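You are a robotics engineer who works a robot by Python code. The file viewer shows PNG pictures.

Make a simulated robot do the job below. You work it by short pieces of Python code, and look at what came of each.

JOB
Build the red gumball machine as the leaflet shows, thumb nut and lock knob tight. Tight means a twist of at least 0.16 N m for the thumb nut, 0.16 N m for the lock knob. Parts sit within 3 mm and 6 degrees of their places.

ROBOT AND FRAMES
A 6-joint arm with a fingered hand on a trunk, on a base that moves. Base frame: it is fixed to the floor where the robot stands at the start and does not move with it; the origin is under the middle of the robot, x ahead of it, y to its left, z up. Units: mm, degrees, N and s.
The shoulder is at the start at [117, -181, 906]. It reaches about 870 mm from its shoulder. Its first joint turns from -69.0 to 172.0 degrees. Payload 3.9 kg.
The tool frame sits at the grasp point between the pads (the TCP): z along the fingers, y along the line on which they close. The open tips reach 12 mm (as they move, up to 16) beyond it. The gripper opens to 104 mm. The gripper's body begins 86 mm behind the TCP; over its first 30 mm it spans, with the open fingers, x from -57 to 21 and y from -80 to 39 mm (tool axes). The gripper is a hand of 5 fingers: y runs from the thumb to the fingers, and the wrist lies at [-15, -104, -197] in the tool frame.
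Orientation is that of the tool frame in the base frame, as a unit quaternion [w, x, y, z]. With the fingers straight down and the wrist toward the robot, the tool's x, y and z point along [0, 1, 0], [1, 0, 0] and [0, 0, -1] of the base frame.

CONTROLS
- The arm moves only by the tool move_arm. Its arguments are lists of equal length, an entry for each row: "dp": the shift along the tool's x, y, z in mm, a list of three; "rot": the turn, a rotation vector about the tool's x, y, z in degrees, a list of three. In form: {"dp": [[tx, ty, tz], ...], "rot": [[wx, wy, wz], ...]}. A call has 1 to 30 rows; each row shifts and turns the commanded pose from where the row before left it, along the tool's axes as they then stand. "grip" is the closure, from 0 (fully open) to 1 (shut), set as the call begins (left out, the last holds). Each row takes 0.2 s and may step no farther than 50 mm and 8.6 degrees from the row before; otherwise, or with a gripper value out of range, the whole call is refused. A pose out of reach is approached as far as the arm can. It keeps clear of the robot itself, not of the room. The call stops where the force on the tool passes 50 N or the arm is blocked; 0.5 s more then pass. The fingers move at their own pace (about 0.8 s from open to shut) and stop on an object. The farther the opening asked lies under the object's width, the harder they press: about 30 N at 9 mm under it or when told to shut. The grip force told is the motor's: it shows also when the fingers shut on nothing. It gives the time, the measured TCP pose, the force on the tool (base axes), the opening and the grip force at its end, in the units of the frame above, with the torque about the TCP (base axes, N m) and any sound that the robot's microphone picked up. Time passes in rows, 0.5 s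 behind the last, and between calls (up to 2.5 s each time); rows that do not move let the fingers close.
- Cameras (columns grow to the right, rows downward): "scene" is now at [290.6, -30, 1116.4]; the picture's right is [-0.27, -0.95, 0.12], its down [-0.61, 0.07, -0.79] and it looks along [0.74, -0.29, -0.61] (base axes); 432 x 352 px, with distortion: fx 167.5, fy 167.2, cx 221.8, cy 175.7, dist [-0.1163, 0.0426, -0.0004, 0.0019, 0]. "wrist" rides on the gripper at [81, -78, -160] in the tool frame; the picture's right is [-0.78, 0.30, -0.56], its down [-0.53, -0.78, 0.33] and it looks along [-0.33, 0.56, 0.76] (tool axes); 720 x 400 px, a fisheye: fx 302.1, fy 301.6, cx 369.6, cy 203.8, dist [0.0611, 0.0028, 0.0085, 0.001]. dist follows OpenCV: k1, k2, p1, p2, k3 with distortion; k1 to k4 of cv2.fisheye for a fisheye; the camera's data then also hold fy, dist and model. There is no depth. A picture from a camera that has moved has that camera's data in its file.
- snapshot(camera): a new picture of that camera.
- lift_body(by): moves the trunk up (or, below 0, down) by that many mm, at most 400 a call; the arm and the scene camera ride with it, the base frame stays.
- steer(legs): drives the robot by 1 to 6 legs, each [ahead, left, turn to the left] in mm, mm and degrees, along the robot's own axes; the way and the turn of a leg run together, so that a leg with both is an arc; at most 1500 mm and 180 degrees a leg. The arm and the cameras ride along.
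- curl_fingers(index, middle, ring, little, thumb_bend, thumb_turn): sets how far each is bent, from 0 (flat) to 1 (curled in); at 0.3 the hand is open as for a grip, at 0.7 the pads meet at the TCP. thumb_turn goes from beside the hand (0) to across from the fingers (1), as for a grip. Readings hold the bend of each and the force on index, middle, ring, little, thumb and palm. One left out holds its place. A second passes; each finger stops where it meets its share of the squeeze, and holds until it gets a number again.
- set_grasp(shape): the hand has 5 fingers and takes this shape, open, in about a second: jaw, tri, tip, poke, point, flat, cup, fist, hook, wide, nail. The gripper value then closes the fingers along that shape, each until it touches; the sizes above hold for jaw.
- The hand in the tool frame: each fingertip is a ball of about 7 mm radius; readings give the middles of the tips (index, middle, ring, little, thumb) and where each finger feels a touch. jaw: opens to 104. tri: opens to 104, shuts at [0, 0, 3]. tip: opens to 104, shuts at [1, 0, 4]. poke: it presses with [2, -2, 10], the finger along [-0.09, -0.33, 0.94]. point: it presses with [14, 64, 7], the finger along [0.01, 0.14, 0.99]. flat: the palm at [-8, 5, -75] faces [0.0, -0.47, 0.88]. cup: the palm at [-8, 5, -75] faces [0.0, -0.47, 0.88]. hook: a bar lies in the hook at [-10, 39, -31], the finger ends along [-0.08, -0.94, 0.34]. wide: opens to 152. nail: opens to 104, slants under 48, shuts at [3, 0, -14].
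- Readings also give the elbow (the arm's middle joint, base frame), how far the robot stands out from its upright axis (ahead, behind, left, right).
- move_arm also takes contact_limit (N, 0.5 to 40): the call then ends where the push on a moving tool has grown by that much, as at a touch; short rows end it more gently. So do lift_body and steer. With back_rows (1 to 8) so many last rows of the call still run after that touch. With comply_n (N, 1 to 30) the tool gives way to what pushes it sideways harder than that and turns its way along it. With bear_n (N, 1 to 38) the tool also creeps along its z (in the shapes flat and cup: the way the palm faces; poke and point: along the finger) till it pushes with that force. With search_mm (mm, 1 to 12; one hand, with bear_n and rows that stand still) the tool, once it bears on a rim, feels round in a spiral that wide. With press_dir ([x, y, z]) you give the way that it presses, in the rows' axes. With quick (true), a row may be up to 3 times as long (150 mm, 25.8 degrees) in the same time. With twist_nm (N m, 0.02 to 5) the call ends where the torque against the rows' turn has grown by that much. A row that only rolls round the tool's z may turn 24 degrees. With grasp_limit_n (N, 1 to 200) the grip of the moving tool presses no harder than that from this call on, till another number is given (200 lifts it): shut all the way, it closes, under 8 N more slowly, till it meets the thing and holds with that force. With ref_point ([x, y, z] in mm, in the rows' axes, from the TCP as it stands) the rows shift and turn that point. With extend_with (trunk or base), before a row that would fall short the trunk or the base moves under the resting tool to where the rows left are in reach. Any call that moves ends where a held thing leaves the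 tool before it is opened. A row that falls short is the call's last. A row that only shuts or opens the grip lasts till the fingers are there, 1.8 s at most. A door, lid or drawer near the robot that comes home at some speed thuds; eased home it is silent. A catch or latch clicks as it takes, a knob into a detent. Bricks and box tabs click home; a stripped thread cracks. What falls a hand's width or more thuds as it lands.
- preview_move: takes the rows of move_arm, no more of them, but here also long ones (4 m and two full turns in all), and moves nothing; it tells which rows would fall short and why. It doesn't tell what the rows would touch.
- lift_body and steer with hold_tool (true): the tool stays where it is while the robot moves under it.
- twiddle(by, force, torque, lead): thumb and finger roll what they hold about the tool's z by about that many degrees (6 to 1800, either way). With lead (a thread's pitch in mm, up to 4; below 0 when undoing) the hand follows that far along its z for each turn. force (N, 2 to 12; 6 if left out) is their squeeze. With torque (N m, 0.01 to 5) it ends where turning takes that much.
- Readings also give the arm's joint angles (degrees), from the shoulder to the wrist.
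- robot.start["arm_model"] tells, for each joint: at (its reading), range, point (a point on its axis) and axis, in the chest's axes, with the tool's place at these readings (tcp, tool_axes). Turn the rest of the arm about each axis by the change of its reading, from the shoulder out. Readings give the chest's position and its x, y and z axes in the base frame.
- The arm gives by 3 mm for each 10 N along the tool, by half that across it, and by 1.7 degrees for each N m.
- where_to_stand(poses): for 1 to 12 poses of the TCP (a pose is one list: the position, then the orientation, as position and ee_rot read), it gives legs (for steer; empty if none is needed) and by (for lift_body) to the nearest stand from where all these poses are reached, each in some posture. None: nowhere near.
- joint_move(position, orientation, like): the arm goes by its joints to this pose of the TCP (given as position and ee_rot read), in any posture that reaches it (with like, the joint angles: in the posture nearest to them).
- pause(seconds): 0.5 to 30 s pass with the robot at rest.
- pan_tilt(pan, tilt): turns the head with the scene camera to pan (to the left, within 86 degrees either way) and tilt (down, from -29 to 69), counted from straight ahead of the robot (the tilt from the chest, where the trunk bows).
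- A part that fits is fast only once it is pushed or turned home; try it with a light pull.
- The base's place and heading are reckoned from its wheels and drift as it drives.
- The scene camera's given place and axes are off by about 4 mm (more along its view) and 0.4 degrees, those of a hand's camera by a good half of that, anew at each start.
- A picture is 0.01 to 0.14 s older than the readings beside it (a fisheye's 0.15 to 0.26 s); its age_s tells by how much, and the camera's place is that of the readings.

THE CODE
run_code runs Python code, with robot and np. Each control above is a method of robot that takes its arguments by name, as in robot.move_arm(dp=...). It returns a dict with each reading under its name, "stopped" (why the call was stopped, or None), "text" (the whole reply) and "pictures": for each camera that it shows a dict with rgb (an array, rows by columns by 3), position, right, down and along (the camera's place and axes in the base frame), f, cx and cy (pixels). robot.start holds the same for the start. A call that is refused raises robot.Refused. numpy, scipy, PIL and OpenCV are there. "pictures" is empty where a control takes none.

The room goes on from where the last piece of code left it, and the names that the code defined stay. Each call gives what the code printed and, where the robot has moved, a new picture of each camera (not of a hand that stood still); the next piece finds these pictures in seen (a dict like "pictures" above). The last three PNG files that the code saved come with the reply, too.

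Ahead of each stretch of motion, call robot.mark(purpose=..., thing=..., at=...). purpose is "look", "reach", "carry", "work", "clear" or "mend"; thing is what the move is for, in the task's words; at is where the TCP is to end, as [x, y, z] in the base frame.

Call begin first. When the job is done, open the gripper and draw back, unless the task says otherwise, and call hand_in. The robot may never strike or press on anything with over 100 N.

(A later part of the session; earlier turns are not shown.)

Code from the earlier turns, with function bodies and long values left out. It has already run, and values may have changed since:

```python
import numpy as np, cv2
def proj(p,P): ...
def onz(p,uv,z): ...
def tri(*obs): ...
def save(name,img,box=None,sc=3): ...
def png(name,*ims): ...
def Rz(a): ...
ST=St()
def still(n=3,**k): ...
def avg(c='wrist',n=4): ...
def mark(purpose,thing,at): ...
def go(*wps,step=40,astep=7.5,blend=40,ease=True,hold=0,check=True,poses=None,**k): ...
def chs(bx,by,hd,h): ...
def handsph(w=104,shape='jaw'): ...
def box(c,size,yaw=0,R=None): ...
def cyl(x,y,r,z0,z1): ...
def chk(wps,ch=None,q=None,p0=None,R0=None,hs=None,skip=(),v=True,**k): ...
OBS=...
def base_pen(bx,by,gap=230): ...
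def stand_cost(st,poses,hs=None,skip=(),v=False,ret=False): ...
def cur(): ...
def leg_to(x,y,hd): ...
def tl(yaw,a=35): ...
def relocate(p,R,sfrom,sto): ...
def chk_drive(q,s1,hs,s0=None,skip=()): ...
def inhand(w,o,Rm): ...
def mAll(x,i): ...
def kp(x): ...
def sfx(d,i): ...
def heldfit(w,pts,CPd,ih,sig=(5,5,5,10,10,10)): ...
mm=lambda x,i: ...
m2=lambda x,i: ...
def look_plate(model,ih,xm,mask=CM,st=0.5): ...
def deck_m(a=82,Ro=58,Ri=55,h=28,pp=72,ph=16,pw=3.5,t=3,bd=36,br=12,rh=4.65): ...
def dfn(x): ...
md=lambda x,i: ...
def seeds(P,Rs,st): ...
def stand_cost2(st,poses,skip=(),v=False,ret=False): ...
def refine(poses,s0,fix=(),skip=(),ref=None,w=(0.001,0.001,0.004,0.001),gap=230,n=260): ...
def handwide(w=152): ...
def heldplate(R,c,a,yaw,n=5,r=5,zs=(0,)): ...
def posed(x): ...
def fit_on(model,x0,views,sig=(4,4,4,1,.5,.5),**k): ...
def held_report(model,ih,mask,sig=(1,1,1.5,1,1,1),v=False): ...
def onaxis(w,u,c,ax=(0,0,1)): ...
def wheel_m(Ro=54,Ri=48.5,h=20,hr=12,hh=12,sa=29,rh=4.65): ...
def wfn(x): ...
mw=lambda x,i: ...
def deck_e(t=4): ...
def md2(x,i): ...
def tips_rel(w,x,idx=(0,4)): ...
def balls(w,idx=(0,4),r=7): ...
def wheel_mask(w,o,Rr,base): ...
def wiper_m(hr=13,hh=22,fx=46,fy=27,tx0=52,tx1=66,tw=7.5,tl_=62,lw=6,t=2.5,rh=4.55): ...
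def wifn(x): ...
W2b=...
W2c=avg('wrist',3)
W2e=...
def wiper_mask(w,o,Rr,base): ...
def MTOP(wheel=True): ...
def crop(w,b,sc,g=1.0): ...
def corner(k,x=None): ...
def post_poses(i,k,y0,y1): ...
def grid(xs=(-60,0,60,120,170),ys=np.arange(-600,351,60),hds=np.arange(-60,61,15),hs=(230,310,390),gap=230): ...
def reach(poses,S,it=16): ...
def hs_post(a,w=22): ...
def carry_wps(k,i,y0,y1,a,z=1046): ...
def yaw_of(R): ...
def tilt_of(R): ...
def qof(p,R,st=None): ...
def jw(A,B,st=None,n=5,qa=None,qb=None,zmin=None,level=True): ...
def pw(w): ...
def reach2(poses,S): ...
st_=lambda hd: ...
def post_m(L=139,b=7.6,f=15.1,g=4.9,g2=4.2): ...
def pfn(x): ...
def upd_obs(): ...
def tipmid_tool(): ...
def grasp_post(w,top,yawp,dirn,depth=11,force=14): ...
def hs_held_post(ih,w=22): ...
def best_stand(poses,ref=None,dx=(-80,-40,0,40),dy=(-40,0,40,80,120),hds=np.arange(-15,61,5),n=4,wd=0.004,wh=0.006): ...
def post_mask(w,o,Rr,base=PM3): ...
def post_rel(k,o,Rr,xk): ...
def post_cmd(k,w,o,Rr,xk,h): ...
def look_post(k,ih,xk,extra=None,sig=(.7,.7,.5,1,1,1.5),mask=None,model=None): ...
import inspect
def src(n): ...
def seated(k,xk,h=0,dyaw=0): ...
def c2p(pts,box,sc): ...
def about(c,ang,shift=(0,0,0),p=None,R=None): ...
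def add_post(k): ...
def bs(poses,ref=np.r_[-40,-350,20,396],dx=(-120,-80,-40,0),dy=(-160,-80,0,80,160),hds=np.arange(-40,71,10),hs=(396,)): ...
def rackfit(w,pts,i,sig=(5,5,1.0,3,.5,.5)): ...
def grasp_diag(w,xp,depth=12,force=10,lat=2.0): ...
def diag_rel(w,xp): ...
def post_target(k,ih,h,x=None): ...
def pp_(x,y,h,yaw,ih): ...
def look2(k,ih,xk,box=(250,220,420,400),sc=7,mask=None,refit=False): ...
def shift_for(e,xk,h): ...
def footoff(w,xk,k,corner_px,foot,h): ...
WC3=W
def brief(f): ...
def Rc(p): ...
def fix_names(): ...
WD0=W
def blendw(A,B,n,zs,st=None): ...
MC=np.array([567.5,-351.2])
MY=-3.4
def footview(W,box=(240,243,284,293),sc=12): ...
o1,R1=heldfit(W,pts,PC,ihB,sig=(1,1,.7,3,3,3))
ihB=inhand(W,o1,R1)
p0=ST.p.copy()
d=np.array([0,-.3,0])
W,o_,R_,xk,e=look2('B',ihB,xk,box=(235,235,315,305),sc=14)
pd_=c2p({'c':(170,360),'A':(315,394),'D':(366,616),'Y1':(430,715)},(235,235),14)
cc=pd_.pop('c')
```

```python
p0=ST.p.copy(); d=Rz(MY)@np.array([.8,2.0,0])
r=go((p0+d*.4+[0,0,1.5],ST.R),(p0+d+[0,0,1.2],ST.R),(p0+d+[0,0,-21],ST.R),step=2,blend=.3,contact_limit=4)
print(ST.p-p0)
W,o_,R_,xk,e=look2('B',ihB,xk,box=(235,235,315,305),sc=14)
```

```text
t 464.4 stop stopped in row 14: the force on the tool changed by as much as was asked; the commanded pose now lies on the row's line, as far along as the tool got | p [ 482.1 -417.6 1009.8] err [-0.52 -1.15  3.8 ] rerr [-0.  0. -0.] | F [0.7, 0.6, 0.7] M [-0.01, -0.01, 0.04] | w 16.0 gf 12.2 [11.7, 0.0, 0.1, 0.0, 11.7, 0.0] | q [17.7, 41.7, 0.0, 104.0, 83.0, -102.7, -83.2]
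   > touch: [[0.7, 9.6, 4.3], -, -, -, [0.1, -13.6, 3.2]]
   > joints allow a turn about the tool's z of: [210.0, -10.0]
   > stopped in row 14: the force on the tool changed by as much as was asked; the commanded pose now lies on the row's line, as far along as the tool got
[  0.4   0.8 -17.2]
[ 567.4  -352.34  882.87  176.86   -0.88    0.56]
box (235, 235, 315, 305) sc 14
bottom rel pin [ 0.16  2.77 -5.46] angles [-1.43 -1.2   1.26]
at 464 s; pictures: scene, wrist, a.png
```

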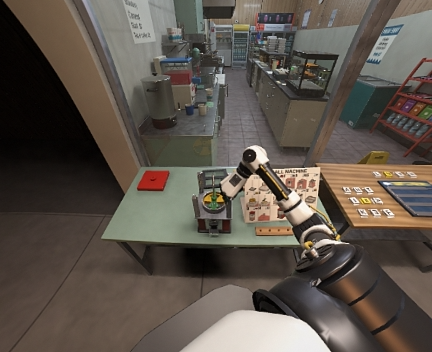

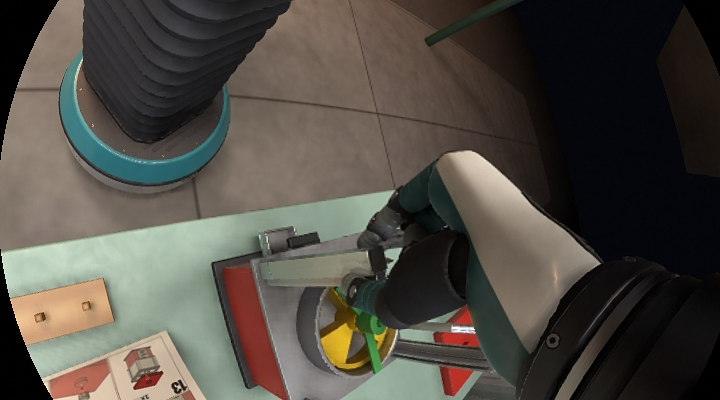

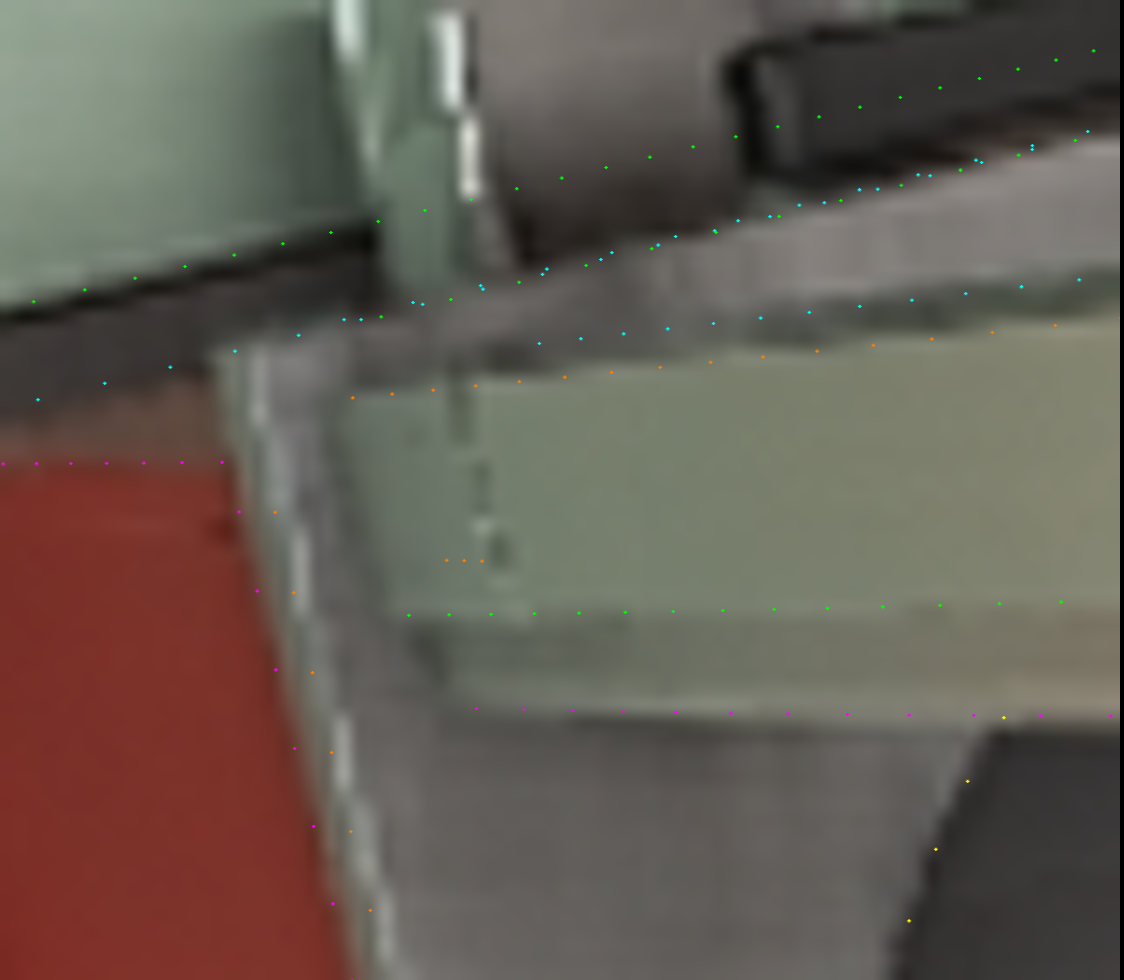

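```python
mark('clear','post',ST.p+[0,0,45])
r=still(2,grip=1-42/104); add_post('B')
W=avg('wrist',3); WB2=W
save('a.png',WC3['rgb'],(350,70,540,200),7)
save('b.png',W2c['rgb'],None,2)
save('c.png',W2e['rgb'],None,2)
```

```text
t 466.1 stop None | p [ 483.  -416.6 1008.4] err [ 0.9  1.  -1.4] rerr [0. 0. 0.] | F [-1.3, 0.8, -0.3] M [0.01, -0.02, 0.0] | w 42.6 gf 0.0 [0.1, 0.1, 0.0, 0.0, 0.1, 0.1] | q [17.9, 41.5, 0.0, 103.8, 82.8, -102.8, -83.4]
   > mean force: [0.16, -0.09, 0.14]
   > joints allow a turn about the tool's z of: [210.0, -10.0]
at 466 s; pictures: scene, wrist, a.png, b.png, c.png
```

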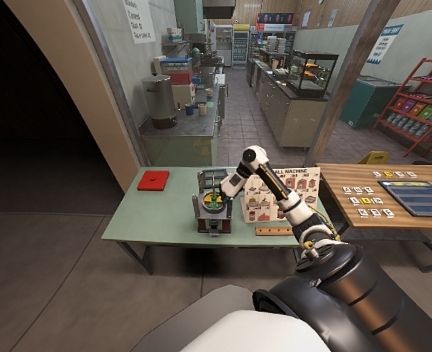

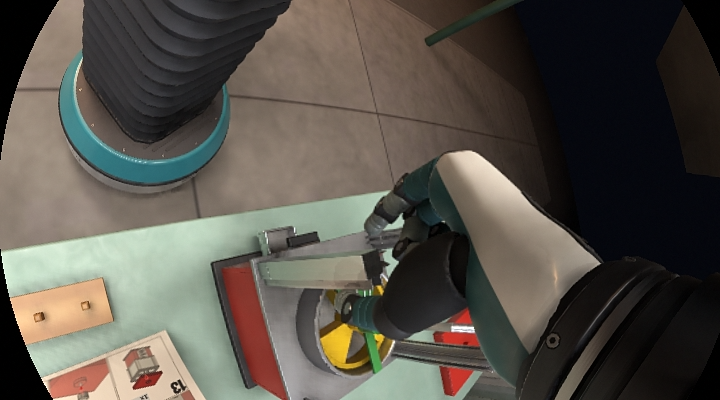

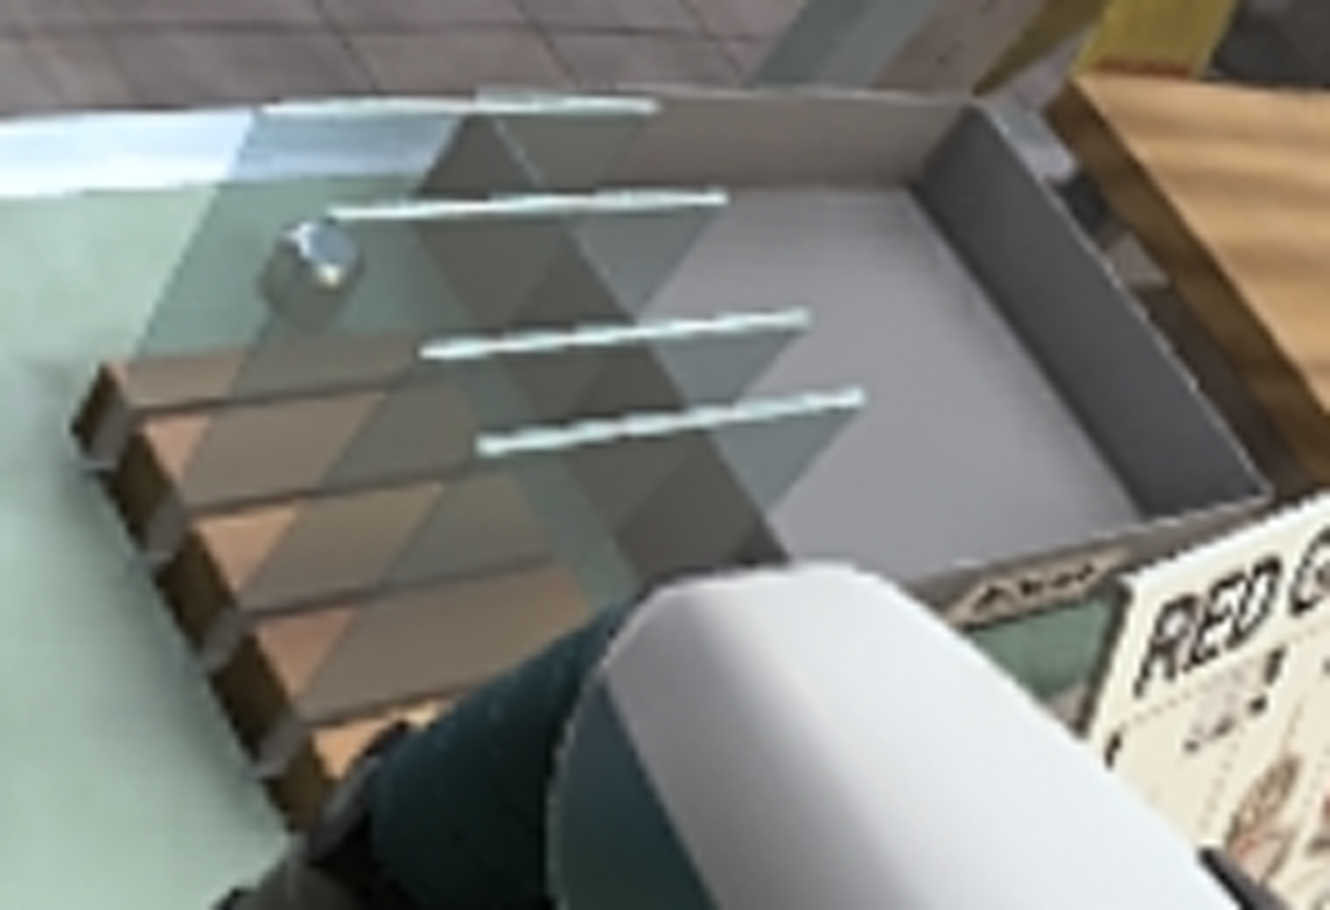

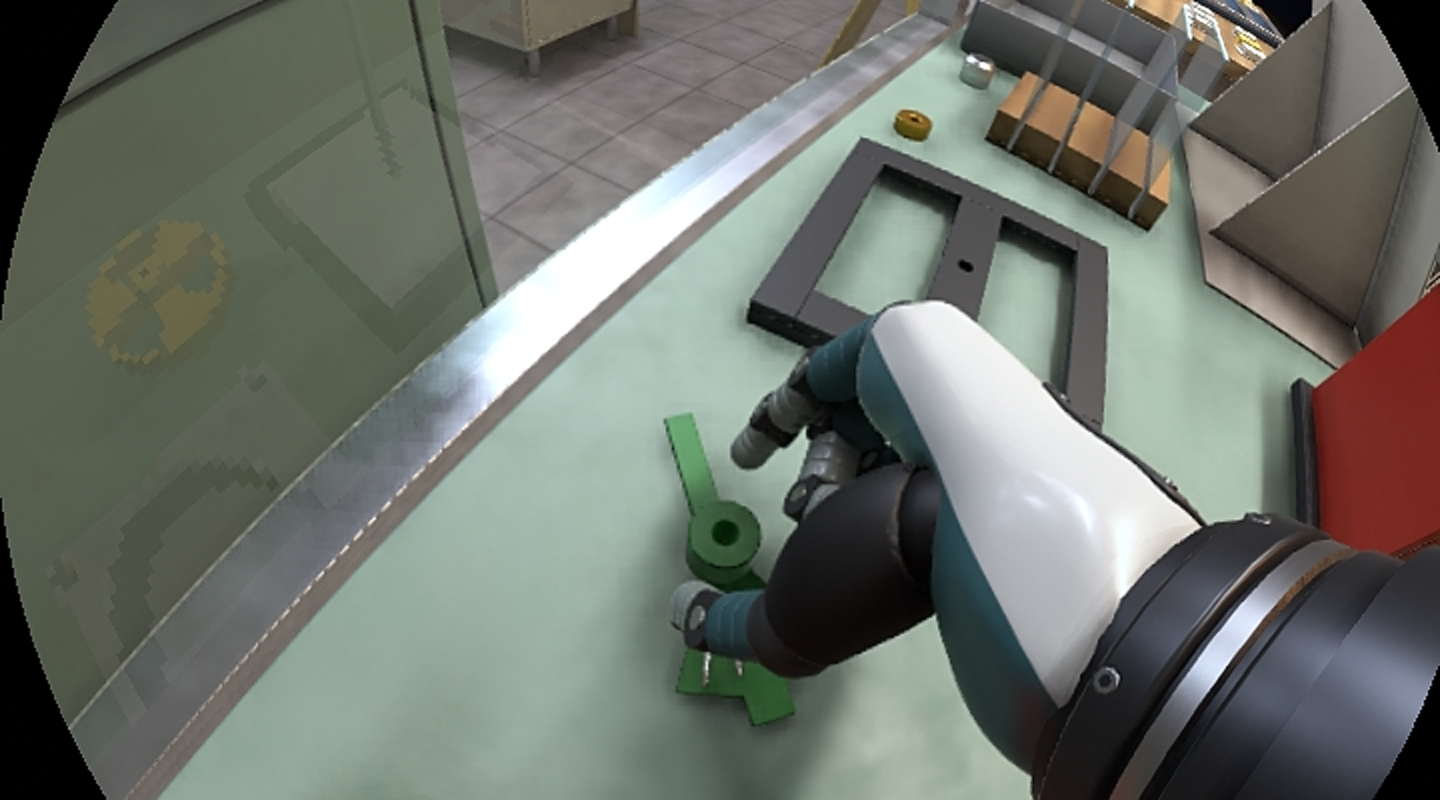

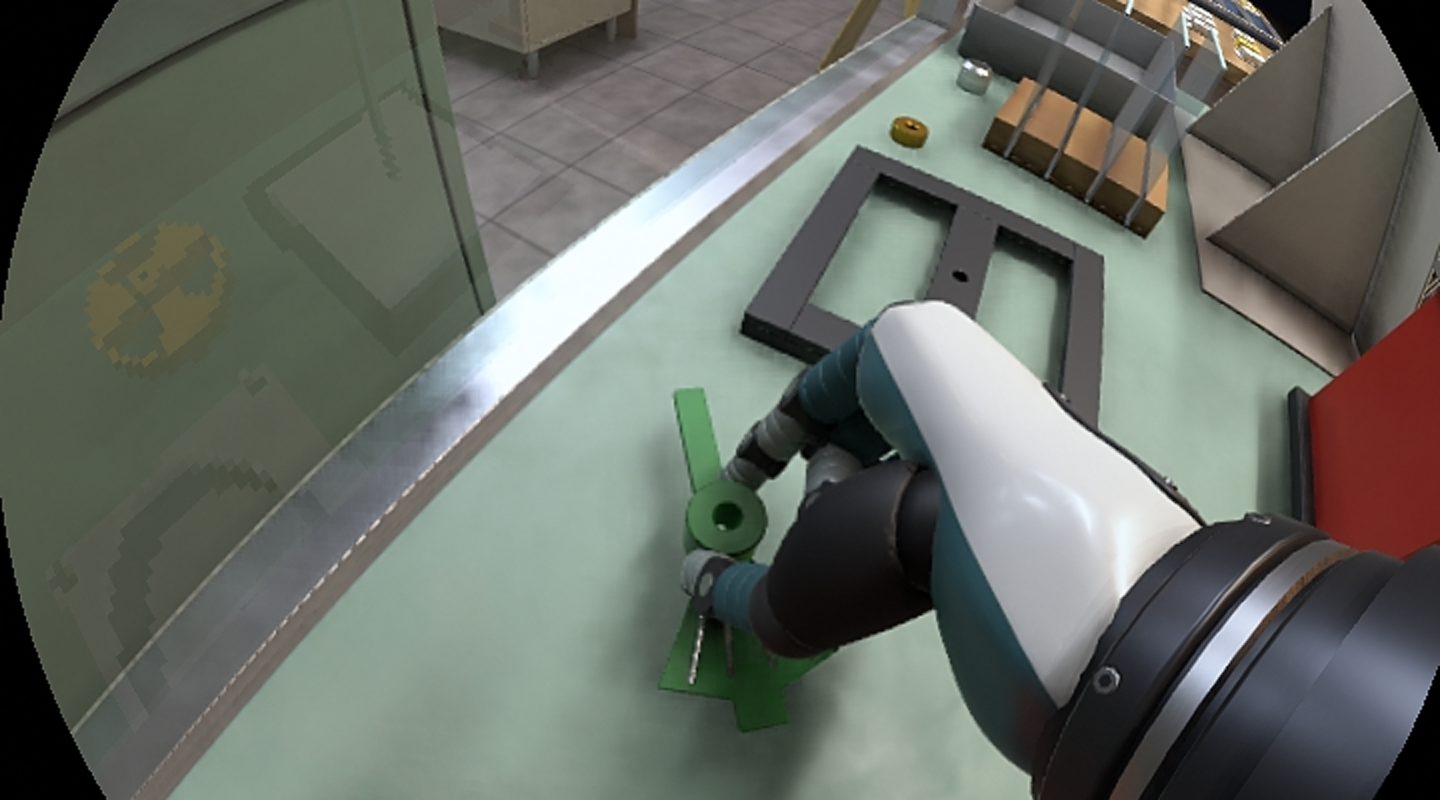

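```python
names=['W2a','W2b','Wz','Wx','Wy','Ws','Wt','W3b','W4a','WD0','WA','WC1']
ims=[]
for n in names:
    w=globals()[n]; uv=proj(w,[865,-620,830])[0]; print(n,w['position'].round() if hasattr(w['position'],'round') else w['position'],uv.round())
    x0=int(np.clip(uv[0]-80,0,560)); y0=int(np.clip(uv[1]-60,0,280)); ims.append(np.array(crop(w,(x0,y0,x0+160,y0+120),2.5)))
    print('   box',x0,y0)
png('a.png',np.vstack([np.hstack(ims[i:i+4]) for i in (0,4,8)]))
```

```text
W2a [ 575. -182. 1139.] [270.  64.]
   box 190 3
W2b [ 920.  -77. 1028.] [537.  62.]
   box 457 2
Wz [ 545.  -81. 1061.] [159.  29.]
   box 78 0
Wx [ 582. -275. 1094.] [124. 152.]
   box 43 92
Wy [ 583. -274. 1079.] [121. 144.]
   box 40 84
Ws [ 595. -133. 1308.] [231. 138.]
   box 151 78
Wt [ 592. -272. 1304.] [179. 222.]
   box 99 162
W3b [ 470. -369. 1313.] [408. 160.]
   box 327 99
W4a [ 524. -838. 1316.] [228. 184.]
   box 148 124
WD0 [ 531. -436. 1239.] [473. 197.]
   box 392 137
WA [ 381. -270. 1172.] [531. 299.]
   box 450 238
WC1 [ 627. -194. 1216.] [417. 131.]
   box 337 70
at 466 s; pictures: a.png
```

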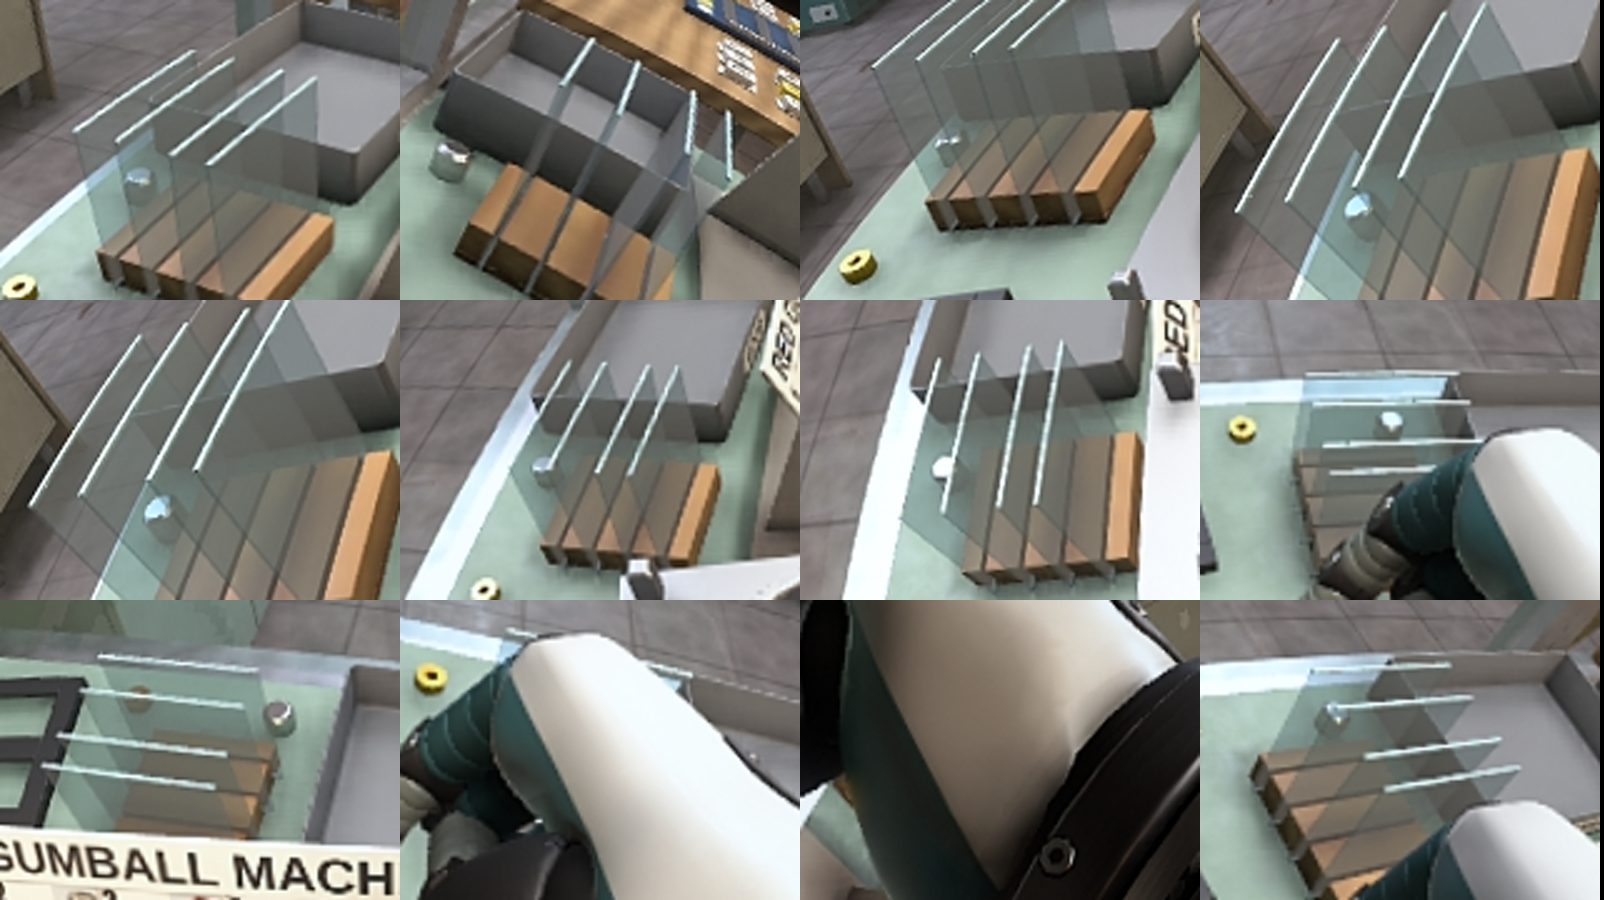

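```python
def P_(L,box,off,sc=2.5): return [(box[0]+(u-off[0]+.5)/sc-.5,box[1]+(v-off[1]+.5)/sc-.5) for u,v in L]
obsP={'W2a':P_([(75,131),(117,141),(170,155),(208,164),(194,51),(234,59),(283,70),(316,78)],(190,3),(0,0)),
'W2b':P_([(561,85),(619,116),(689,153),(730,178),(593,38),(638,62),(693,91),(727,112)],(457,2),(400,0)),
'Wx':P_([(1238,211),(1287,200),(1353,187),(1402,177),(1339,40),(1385,27),(1444,13),(1485,4)],(43,92),(1200,0)),
'W4a':P_([(98,657),(80,690),(57,736),(43,766),(258,670),(243,707),(227,754),(214,787)],(148,124),(0,600)),
'WC3':P_([(262,108),(330,215),(420,352),(478,446),(660,106),(728,198),(810,319),(864,396)],(350,70),(0,0),7)}
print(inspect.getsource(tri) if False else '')
for i in range(8):
    print(i,tri(*[(globals()[n],obsP[n][i]) for n in obsP]))
for z in (880,885,890):
    Q=np.array([np.ravel(onz(WC3,uv,z)) for uv in obsP['WC3']]); print(z,Q[:,:2].round(1).tolist(),np.linalg.norm(Q[:4]-Q[4:],axis=1).round(1))
```

```text
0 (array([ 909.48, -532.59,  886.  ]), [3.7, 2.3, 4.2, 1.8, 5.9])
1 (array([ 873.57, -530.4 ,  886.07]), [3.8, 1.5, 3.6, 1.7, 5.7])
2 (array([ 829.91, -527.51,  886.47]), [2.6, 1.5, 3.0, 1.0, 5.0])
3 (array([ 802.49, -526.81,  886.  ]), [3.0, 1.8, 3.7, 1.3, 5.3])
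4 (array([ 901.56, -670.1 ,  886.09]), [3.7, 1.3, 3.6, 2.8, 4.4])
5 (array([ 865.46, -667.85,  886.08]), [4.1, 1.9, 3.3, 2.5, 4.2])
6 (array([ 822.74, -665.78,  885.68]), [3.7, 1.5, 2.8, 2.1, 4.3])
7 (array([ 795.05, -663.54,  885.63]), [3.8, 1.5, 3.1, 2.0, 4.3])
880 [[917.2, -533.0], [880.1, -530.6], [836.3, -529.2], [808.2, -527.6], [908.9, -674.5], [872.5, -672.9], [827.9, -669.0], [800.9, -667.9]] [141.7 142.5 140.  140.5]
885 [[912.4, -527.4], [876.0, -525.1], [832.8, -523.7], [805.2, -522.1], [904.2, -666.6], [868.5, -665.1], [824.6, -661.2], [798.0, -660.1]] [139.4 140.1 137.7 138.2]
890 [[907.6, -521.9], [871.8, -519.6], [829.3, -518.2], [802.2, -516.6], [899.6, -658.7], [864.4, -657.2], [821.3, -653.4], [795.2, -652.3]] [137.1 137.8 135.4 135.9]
at 466 s; pictures: none, as the robot has not moved
```

```python
fix_names()
PN={0:np.array([907.4,-595.6]),1:np.array([871.4,-593.8]),2:np.array([828.,-591]),3:np.array([801.,-590])}; PNZ=886.; PNY=-3.2
SIDE={'F':(-1,0),'K':(1,0),'L':(0,1),'R':(0,-1)}
def side_c(s): return MC+Rz(MY)[:2,:2]@np.array(SIDE[s])*77.7
Sg=np.array([[x,y,h,400.] for x in range(-200,181,60) for y in range(-700,101,80) for h in range(-50,71,12) if base_pen(x,y)<=0],float); print(len(Sg))
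import time; t0=time.time()
RES={}
for t in (-30,-15,0,15,30,45):
    poses=[]; keys=[]
    for i in (3,0):
        for z in (875,1000): poses.append((np.r_[PN[i],z],tl(PNY,t))); keys.append(('p%d'%i,0,z))
    for s,ys in (('F',(0,)),('K',(0,)),('L',(90,-90)),('R',(90,-90))):
        for y in ys:
            for z in (1008,1155): poses.append((np.r_[side_c(s),z],tl(MY+y,t))); keys.append((s,y,z))
    C,Q=reach2(poses,Sg); RES[t]=(keys,C,Q)
    for j in range(0,len(keys),2):
        c=C[:,j:j+2].max(1); b=c.argmin(); good=Sg[c<0.5]
        print(t,keys[j][:2],'%.1f'%c[b],Sg[b][:3],'n good',len(good), good[:,:3].mean(0).round() if len(good) else '')
    print(time.time()-t0)
```

```text
847
-30 ('p3', 0) 0.0 [ 160. -300.   22.] n good 36 [ 127. -438.   34.]
-30 ('p0', 0) 0.0 [ 160. -620.   58.] n good 8 [ 160. -490.   49.]
-30 ('F', 0) 0.0 [-140.  100.   -2.] n good 35 [-142.  -51.   10.]
-30 ('K', 0) 0.0 [-20. -60.  -2.] n good 51 [ -34. -129.   21.]
-30 ('L', 90) 0.0 [ -80. -140.   22.] n good 81 [ -89. -355.   35.]
-30 ('L', -90) 17.5 [ 40. 100.  -2.] n good 0 
-30 ('R', 90) 0.0 [-200. -620.   58.] n good 66 [ -95. -396.   24.]
-30 ('R', -90) 5.8 [100. 100.  -2.] n good 0 
1.4378952980041504
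-15 ('p3', 0) 0.0 [  40. -540.   46.] n good 40 [ 121. -472.   33.]
-15 ('p0', 0) 0.0 [ 160. -620.   58.] n good 9 [ 160. -513.   43.]
-15 ('F', 0) 0.0 [-200. -220.   22.] n good 37 [-146.  -90.    8.]
-15 ('K', 0) 0.0 [-140. -300.   46.] n good 60 [ -33. -187.   22.]
-15 ('L', 90) 0.0 [ -20. -620.   70.] n good 44 [ -83. -458.   44.]
-15 ('L', -90) 4.1 [ 40. 100. -14.] n good 0 
-15 ('R', 90) 0.0 [-140. -460.   34.] n good 30 [-108. -521.   38.]
-15 ('R', -90) 2.4 [ 40. 100.  -2.] n good 0 
2.9589741230010986
0 ('p3', 0) 0.0 [  40. -460.   34.] n good 40 [ 115. -508.   30.]
0 ('p0', 0) 0.0 [ 160. -380.   34.] n good 9 [ 153. -576.   43.]
0 ('F', 0) 0.0 [-20. 100.  -2.] n good 40 [-146. -166.   12.]
0 ('K', 0) 0.0 [ -80. -540.   46.] n good 71 [ -34. -240.   22.]
0 ('L', 90) 0.0 [ -80. -540.   58.] n good 23 [ -38. -557.   55.]
0 ('L', -90) 1.6 [-80. 100.  10.] n good 0 
0 ('R', 90) 0.0 [ -80. -700.   58.] n good 10 [ -74. -572.   48.]
0 ('R', -90) 0.0 [100. 100. -26.] n good 2 [ 70. 100. -20.]
4.615219831466675
15 ('p3', 0) 0.0 [ 160. -380.   22.] n good 36 [ 113. -529.   29.]
15 ('p0', 0) 0.0 [ 160. -460.   34.] n good 7 [ 160. -574.   41.]
15 ('F', 0) 0.0 [-80. 100. -14.] n good 58 [-133. -216.   15.]
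15 ('K', 0) 0.0 [ -20. -300.   34.] n good 80 [ -33. -298.   25.]
15 ('L', 90) 0.0 [ -20. -620.   70.] n good 15 [  48. -577.   60.]
15 ('L', -90) 0.0 [-140.  100.   22.] n good 3 [-100.   73.    6.]
15 ('R', 90) 0.2 [ -80. -620.   58.] n good 6 [   0. -620.   52.]
15 ('R', -90) 0.0 [-20.  20. -14.] n good 12 [ 0. 40. -9.]
6.1472907066345215
30 ('p3', 0) 0.0 [ 160. -540.   10.] n good 25 [ 129. -556.   26.]
30 ('p0', 0) 0.0 [ 160. -620.   34.] n good 5 [ 160. -636.   39.]
30 ('F', 0) 0.0 [-20. -60.  -2.] n good 77 [-110. -262.   16.]
30 ('K', 0) 0.0 [ -20. -460.   46.] n good 93 [ -10. -332.   23.]
30 ('L', 90) 0.0 [ 100. -700.   70.] n good 13 [  91. -571.   61.]
30 ('L', -90) 0.0 [-80.  20.  10.] n good 20 [-134.   -8.   17.]
30 ('R', 90) 0.0 [ 160. -700.   58.] n good 5 [  64. -652.   56.]
30 ('R', -90) 0.0 [-80. 100.  10.] n good 38 [-72. -33.   5.]
7.563675165176392
45 ('p3', 0) 0.0 [ 160. -460.   10.] n good 11 [ 149. -605.   26.]
45 ('p0', 0) 1.5 [ 160. -700.   46.] n good 0 
45 ('F', 0) 0.0 [-20.  20. -14.] n good 85 [ -88. -292.   14.]
45 ('K', 0) 0.0 [ 160. -140.   -2.] n good 91 [   2. -379.   25.]
45 ('L', 90) 0.0 [ 160. -460.   46.] n good 13 [ 128. -565.   58.]
45 ('L', -90) 0.0 [-20. 100.  -2.] n good 35 [-125.  -37.   20.]
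45 ('R', 90) 0.0 [ 160. -620.   46.] n good 6 [ 120. -620.   50.]
45 ('R', -90) 0.0 [ 40. 100. -14.] n good 59 [-72. -67.   7.]
8.837805032730103
at 466 s; pictures: none, as the robot has not moved
```

```python
Sg=np.array([[x,y,h,400.] for x in range(-160,181,30) for y in range(-700,41,40) for h in range(-20,71,8) if base_pen(x,y)<=0],float); print(len(Sg), max(Sg[:,0]))
t0=time.time(); RES={}
for t in (-15,0,10,20,30):
    poses=[]; keys=[]
    for i in (3,2,1,0):
        for z in (875,1000): poses.append((np.r_[PN[i],z],tl(PNY,t))); keys.append(('p%d'%i,0))
    for s,ys in (('F',(0,)),('K',(0,)),('L',(90,-90)),('R',(90,-90))):
        for y in ys:
            for z in (1008,1160): poses.append((np.r_[side_c(s),z],tl(MY+y,t))); keys.append((s,y))
    C,Q=reach2(poses,Sg); RES[t]={keys[j]:C[:,j:j+2].max(1) for j in range(0,len(keys),2)}
print(time.time()-t0)
def dist(A,B): return np.linalg.norm(A[:,None,:2]-B[None,:,:2],axis=2)+3*np.abs(A[:,None,2]-B[None,:,2])
for s in [('F',0),('K',0),('L',90),('L',-90),('R',90),('R',-90)]:
    for pn in ('p3','p0'):
        out=[]
        for t in RES:
            a=RES[t][(pn,0)]; b=RES[t][s]; ia=np.where(a<1.2)[0]; ib=np.where(b<1.2)[0]
            if len(ia) and len(ib):
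                D=dist(Sg[ia],Sg[ib])+120*(a[ia][:,None]+b[ib][None]); u,v=np.unravel_index(D.argmin(),D.shape)
                out.append((int(D[u,v]),t,Sg[ia[u],:3].astype(int).tolist(),Sg[ib[v],:3].astype(int).tolist(),round(a[ia[u]],1),round(b[ib[v]],1)))
        for o in sorted(out)[:2]: print(s,pn,[x if not isinstance(x,np.floating) else float(x) for x in o])
```

```text
2688 170.0
27.23512601852417
('F', 0) p3 [120, 10, [20, -700, 52], [-100, -700, 52], 0.0, 0.0]
('F', 0) p3 [120, 20, [20, -660, 52], [-100, -660, 52], 0.0, 0.0]
('F', 0) p0 [213, 10, [110, -620, 52], [-100, -660, 52], 0.0, 0.0]
('F', 0) p0 [224, 30, [140, -700, 52], [-70, -620, 52], 0.0, 0.0]
('K', 0) p3 [0, 0, [20, -660, 52], [20, -660, 52], 0.0, 0.0]
('K', 0) p3 [0, 10, [20, -660, 52], [20, -660, 52], 0.0, 0.0]
('K', 0) p0 [54, 30, [140, -700, 52], [110, -700, 60], 0.0, 0.0]
('K', 0) p0 [84, 10, [110, -700, 60], [50, -700, 52], 0.0, 0.0]
('L', 90) p3 [0, -15, [50, -700, 60], [50, -700, 60], 0.0, 0.0]
('L', 90) p3 [0, 0, [20, -660, 52], [20, -660, 52], 0.0, 0.0]
('L', 90) p0 [48, 30, [140, -700, 52], [140, -700, 68], 0.0, 0.0]
('L', 90) p0 [51, 20, [140, -700, 44], [110, -700, 44], 0.0, 0.2]
('L', -90) p3 [335, 30, [140, -340, 20], [-130, -220, 20], 0.1, 0.3]
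('L', -90) p3 [346, 20, [170, -260, 4], [-100, -60, 4], 0.1, 0.0]
('L', -90) p0 [475, 30, [170, -540, 28], [-160, -260, 28], 0.0, 0.4]
('L', -90) p0 [523, 20, [170, -420, 28], [-130, -100, 12], 0.1, 0.2]
('R', 90) p3 [0, 10, [20, -700, 60], [20, -700, 60], 0.0, 0.0]
('R', 90) p3 [21, 0, [20, -540, 44], [20, -540, 44], 0.0, 0.2]
('R', 90) p0 [24, 20, [140, -700, 52], [140, -700, 60], 0.0, 0.0]
('R', 90) p0 [24, 30, [140, -700, 52], [140, -700, 60], 0.0, 0.0]
('R', -90) p3 [281, 30, [110, -420, 20], [-160, -340, 20], 0.0, 0.0]
('R', -90) p3 [292, 20, [140, -340, 4], [-100, -180, 4], 0.0, 0.0]
('R', -90) p0 [409, 30, [170, -540, 28], [-160, -340, 20], 0.0, 0.0]
('R', -90) p0 [448, 20, [170, -420, 28], [-100, -180, 4], 0.1, 0.0]
at 466 s; pictures: none, as the robot has not moved
```

```python
print(OBS['leaflet'],OBS['panes'],OBS['frame'])
print('leaflet TL now',onz(WC3,(350+1122/7,70+580/7),999), onz(WD0,(587,243),999),onz(WD0,(705,257),999))
print(handsph(14,'tip').round(0)[:, :].tolist())
save('a.png',WD0['rgb'],(520,200,720,330),6)
save('b.png',W2b['rgb'],(480,0,720,200),5)
```

```text
('b', array([ 618.25, -739.5 ,  870.4 ]), array([220., 151.,   3.]), array([[ 0.03, -0.51,  0.86],
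       [-1.  ,  0.  ,  0.03],
       [-0.  , -0.86, -0.51]])) ('b', array([ 860., -610.,  815.]), array([85., 75., 75.]), array([[ 1.  ,  0.05,  0.  ],
       [-0.05,  1.  , -0.  ],
       [-0.  ,  0.  ,  1.  ]])) ('b', array([ 908., -358.,  747.]), array([95., 95.,  9.]), array([[ 1.  , -0.08,  0.  ],
       [ 0.08,  1.  ,  0.  ],
       [ 0.  ,  0.  ,  1.  ]]))
leaflet TL now [ 687.45 -516.14  999.  ] [ 692.1 -686.2  999. ] [ 700.37 -941.67  999.  ]
[[-14.0, -105.0, -197.0, 50.0], [-14.0, -85.0, -170.0, 45.0], [-14.0, -65.0, -143.0, 40.0], [81.0, -78.0, -160.0, 22.0], [50.0, -78.0, -160.0, 22.0], [-40.0, -40.0, -112.0, 20.0], [-40.0, -15.0, -98.0, 18.0], [-40.0, 8.0, -85.0, 17.0], [-40.0, 24.0, -72.0, 16.0], [-17.0, -40.0, -112.0, 20.0], [-17.0, -15.0, -98.0, 18.0], [-17.0, 8.0, -85.0, 17.0], [-17.0, 24.0, -72.0, 16.0], [6.0, -40.0, -112.0, 20.0], [6.0, -15.0, -98.0, 18.0], [6.0, 8.0, -85.0, 17.0], [6.0, 24.0, -72.0, 16.0], [4.0, -40.0, -88.0, 20.0], [8.0, 29.0, -47.0, 10.0], [7.0, 32.0, -25.0, 10.0], [6.0, 23.0, -11.0, 8.0], [6.0, 14.0, 3.0, 7.0], [-10.0, 14.0, -45.0, 10.0], [-11.0, 3.0, -22.0, 10.0], [-11.0, -11.0, -34.0, 8.0], [-11.0, -25.0, -45.0, 7.0], [-27.0, 14.0, -45.0, 10.0], [-28.0, 3.0, -22.0, 10.0], [-28.0, -11.0, -34.0, 8.0], [-28.0, -25.0, -45.0, 7.0], [-42.0, 14.0, -52.0, 10.0], [-43.0, 3.0, -37.0, 10.0], [-43.0, -11.0, -41.0, 8.0], [-43.0, -25.0, -45.0, 7.0], [3.0, -37.0, -62.0, 15.0], [2.0, -35.0, -38.0, 12.0], [1.0, -24.0, -18.0, 9.0], [0.0, -14.0, 2.0, 7.0]]
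at 466 s; pictures: a.png, b.png
```

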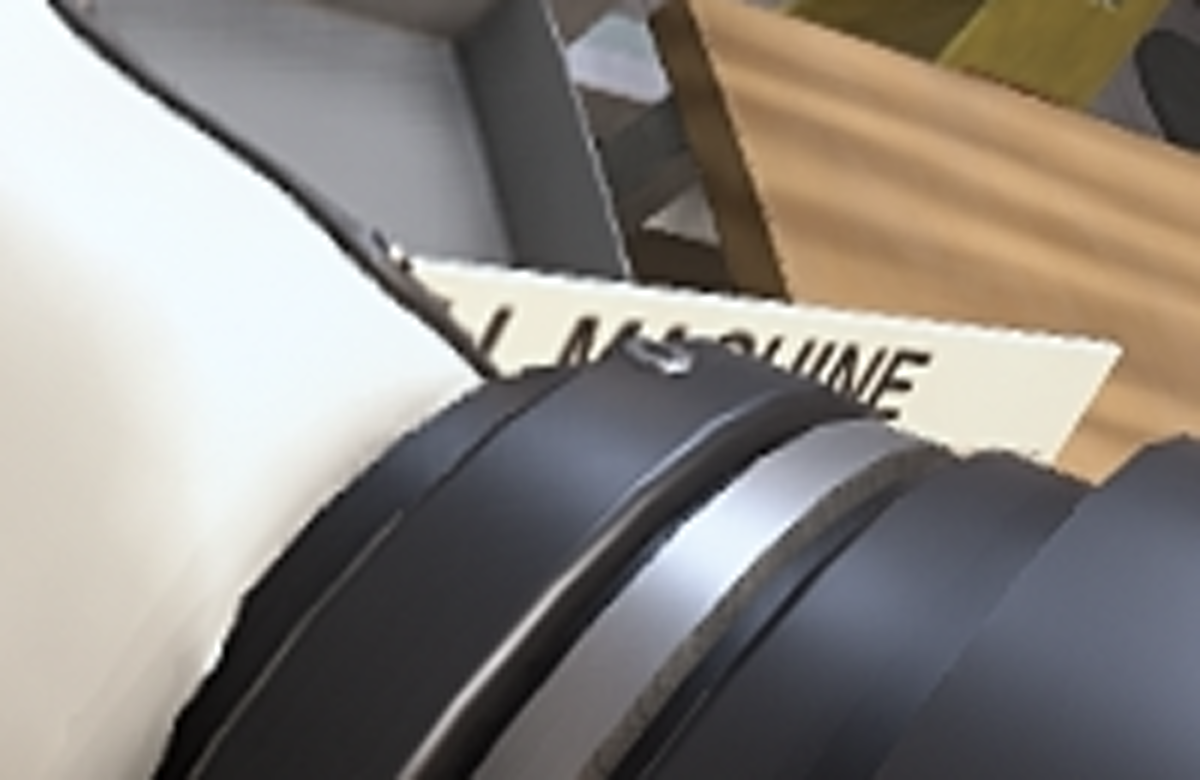

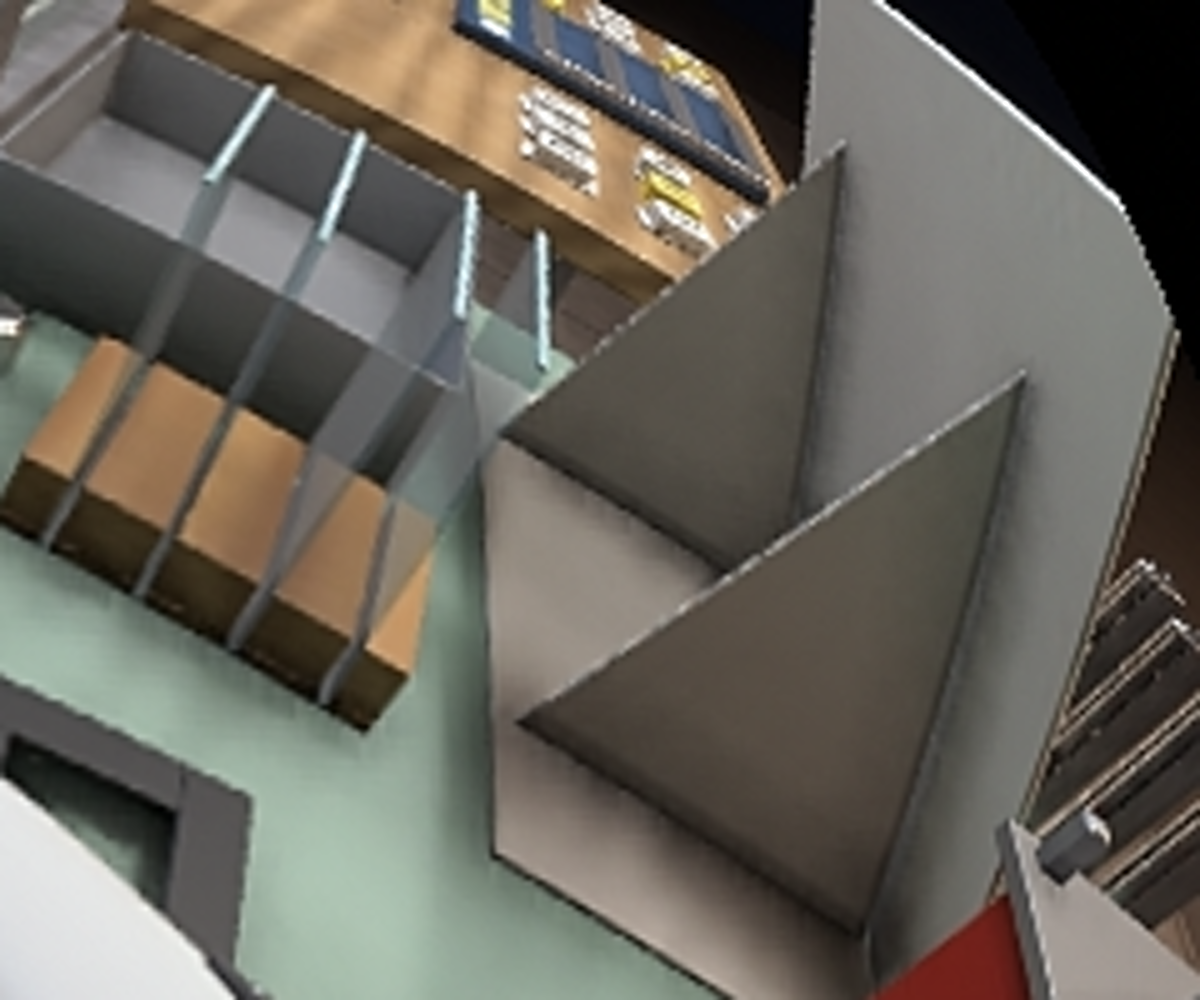

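```python
OBS.pop('panes',None); OBS.pop('rack',None)
for i in PN: OBS['pane%d'%i]=box([*PN[i],815],[4,138,142],PNY)
OBS['prack']=box([853,-593,753],[150,130,30],PNY)
for k in list(OBS):
    if k.startswith('pin'): OBS.pop(k)
def upd_obs():
    OBS['rod']=cyl(MC[0],MC[1],4,740,1083); OBS['deckp']=box([MC[0],MC[1],876],[180,180,8],MY); OBS['ring']=cyl(MC[0],MC[1],62,876,917); OBS['wiperhub']=cyl(MC[0],MC[1],13,910,937); OBS['body']=box([MC[0],MC[1],810],[165,165,124],MY)
    for k in 'ABCD': add_post(k)
upd_obs()
hs14=handsph(14,'tip')
PANES=tuple('pane%d'%i for i in PN)
for t in (0,10):
  for pn,s,y in ((3,'F',0),(2,'K',0),(1,'L',90),(0,'R',90),(1,'R',90),(0,'L',90)):
    a=RES[t][('p%d'%pn,0)]; b=RES[t][(s,y)]; ia=np.where(a<1.0)[0]; ib=np.where(b<1.0)[0]
    D=dist(Sg[ia],Sg[ib])+150*(a[ia][:,None]+b[ib][None]); 
    for j in np.argsort(D.ravel())[:2]:
        u,v=np.unravel_index(j,D.shape); print(t,pn,s,int(D[u,v]),Sg[ia[u],:3],Sg[ib[v],:3],round(a[ia[u]],1),round(b[ib[v]],1))
print(stand_cost([20,-680,52,400],[(np.r_[PN[3],880],tl(PNY,10))],hs=hs14,skip=PANES,v=True))
print(stand_cost([20,-680,52,400],[(np.r_[PN[3],880],tl(PNY,0))],hs=hs14,skip=PANES,v=True))
```

```text
0 3 F 126 [  20. -660.   52.] [-100. -700.   52.] 0.0 0.0
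0 3 F 144 [  20. -700.   60.] [-100. -700.   52.] 0.0 0.0
0 2 K 24 [  50. -700.   60.] [  50. -700.   52.] 0.0 0.0
0 2 K 30 [  80. -700.   52.] [  50. -700.   52.] 0.0 0.0
0 1 L 30 [ 110. -700.   52.] [  80. -700.   52.] 0.0 0.0
0 1 L 50 [  80. -660.   60.] [  50. -700.   60.] 0.0 0.0
0 0 R 126 [ 110. -660.   60.] [ -10. -700.   60.] 0.0 0.0
0 0 R 129 [ 110. -660.   60.] [  20. -700.   60.] 0.0 0.2
0 1 R 98 [  80. -660.   60.] [ -10. -700.   60.] 0.0 0.0
0 1 R 99 [  80. -500.   44.] [  20. -540.   44.] 0.0 0.2
0 0 L 60 [ 140. -700.   52.] [  80. -700.   52.] 0.0 0.0
0 0 L 72 [ 110. -660.   60.] [  50. -700.   60.] 0.0 0.0
10 3 F 120 [  20. -700.   52.] [-100. -700.   52.] 0.0 0.0
10 3 F 120 [  20. -660.   52.] [-100. -660.   52.] 0.0 0.0
10 2 K 0 [  50. -700.   52.] [  50. -700.   52.] 0.0 0.0
10 2 K 21 [  50. -660.   52.] [  50. -660.   52.] 0.0 0.1
10 1 L 24 [  80. -700.   60.] [  80. -700.   52.] 0.0 0.0
10 1 L 30 [  80. -700.   60.] [  50. -700.   60.] 0.0 0.0
10 0 R 43 [ 110. -620.   52.] [  80. -620.   52.] 0.0 0.1
10 0 R 44 [ 110. -700.   60.] [  80. -700.   60.] 0.0 0.1
10 1 R 13 [  80. -620.   52.] [  80. -620.   52.] 0.0 0.1
10 1 R 14 [  80. -700.   60.] [  80. -700.   60.] 0.0 0.1
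10 0 L 54 [ 110. -700.   60.] [  80. -700.   52.] 0.0 0.0
10 0 L 54 [ 110. -620.   52.] [ 110. -620.   68.] 0.0 0.0
stand [  20 -680   52  400] err 0.0 sv 66 margin 46 armcl 23
[[ 31.  28.  48.   5. -49.  48.]]
1.4703127929147317
stand [  20 -680   52  400] err 0.0 sv 53 margin 37 armcl 28
[[ 38.  25.  39.  -6. -52.  47.]]
1.0660156654649509
at 466 s; pictures: none, as the robot has not moved
```

```python
sP=np.array([25,-680,52,394.])
hs=handsph(42,'tip')
w1=[(ST.p+[0,0,26],ST.R),(ST.p+[-8,-8,55],tl(118,-10)),(np.array([470,-440,1085.]),tl(80,0))]
r1=chk(w1,hs=hs,skip=('postB',))
r1=chk(w1[1:],p0=w1[0][0],R0=w1[0][1],hs=hs)
chk_drive(r1['q'],sP,hs)
p2,R2=relocate(*w1[-1],cur(),sP); print(p2,yaw_of(R2))
pre=(np.r_[PN[3],PNZ+55],tl(PNY,8))
w2=[(np.array([620,-575,1085.]),tl(62,4)),(np.array([735,-585,1060.]),tl(20,8)),(np.r_[PN[3],1000],tl(PNY,8)),pre]; pw(w2)
r2=chk(w2,ch=chs(*sP),q=r1['q'],p0=p2,R0=R2,hs=hs)
r3=chk([(np.r_[PN[3]-[5,0],PNZ-7],pre[1])],ch=chs(*sP),q=r2['q'],p0=pre[0],R0=pre[1],hs=hs14,skip=PANES)
print(leg_to(*sP[:3]))
```

```text
err 0.0 sv 26 margin 12 dq 9 q [  3.  71. 122.  88. -67. -20.] {'rod': (62, 31), 'ring': (96, 37), 'postA': (106, 30), 'postD': (110, 33)}
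err 0.0 sv 26 margin 11 dq 8 q [  3.  71. 122.  88. -67. -20.] {'postB': (10, 37), 'rod': (62, 31), 'postA': (116, 27), 'ring': (120, 37)}
drive {'postB': (55, 21), 'rod': (94, 8), 'postA': (135, 21), 'postD': (137, 31)} basepen 0
[ 533.4  -562.82 1085.  ] 101.7
[((620, -575, 1085), 62), ((735, -585, 1060), 19), ((801, -590, 1000), -3), ((801, -590, 941), -3)]
err 120.1 sv 1 margin 0 dq 14 q [-66. 134.  73.  34. -13. 153.] {'leaflet': (44, 37), 'pane2': (102, 21), 'pane3': (104, 21), 'postD': (112, 21)}
err 216.1 sv 25 margin 0 dq 12 q [-66. 134.  68.  16. -12. 172.] {'leaflet': (113, 35), 'postD': (180, 35), 'glass': (224, 19), 'rod': (242, 3)}
[-157.6825870048661, -288.5231676258342, 21.7]
at 466 s; pictures: none, as the robot has not moved
```

```python
w1=[(ST.p+[0,0,30],ST.R),(ST.p+[10,-10,60],tl(128,-16))]
r1=chk(w1,hs=hs,skip=('postB',))
chk_drive(r1['q'],sP,hs)
p2,R2=relocate(*w1[-1],cur(),sP); print(p2,yaw_of(R2))
mid=(np.r_[PN[3],1010],tl(PNY,8))
w2=jw((p2,R2),mid,sP,n=6,qa=r1['q'],zmin=[1068,1068,1068,1068,1060,1045,1010],level=False)+[pre]; pw(w2)
r2=chk(w2,ch=chs(*sP),q=r1['q'],p0=p2,R0=R2,hs=hs)
r3=chk([(np.r_[PN[3]-[5,0],PNZ-7],pre[1])],ch=chs(*sP),q=r2['q'],p0=pre[0],R0=pre[1],hs=hs14,skip=PANES)
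```

```text
err 0.0 sv 59 margin 12 dq 5 q [ 19.  52. 108.  93. -97. -76.] {'rod': (62, 31), 'ring': (96, 37), 'postA': (106, 30), 'postD': (110, 33)}
drive {'postB': (38, 21), 'rod': (66, 31), 'postD': (114, 37), 'leaflet': (124, 37)} basepen 0
[ 549.35 -543.12 1069.8 ] 149.7
[((603, -547, 1068), 121), ((651, -554, 1068), 94), ((693, -562, 1068), 67), ((732, -571, 1060), 42), ((768, -580, 1045), 18), ((801, -590, 1010), -3), ((801, -590, 941), -3)]
err 0.0 sv 57 margin 20 dq 7 q [ 29.  31.  63.   7. -64.  48.] {'pane2': (46, 21), 'leaflet': (49, 2), 'pane3': (52, 21), 'pane1': (60, 21)}
err 0.0 sv 74 margin 51 dq 5 q [ 29.  28.  53.   3. -53.  49.] {'leaflet': (-2, 2), 'postD': (93, 3), 'prack': (102, 21), 'table': (130, 21)}
at 466 s; pictures: none, as the robot has not moved
```

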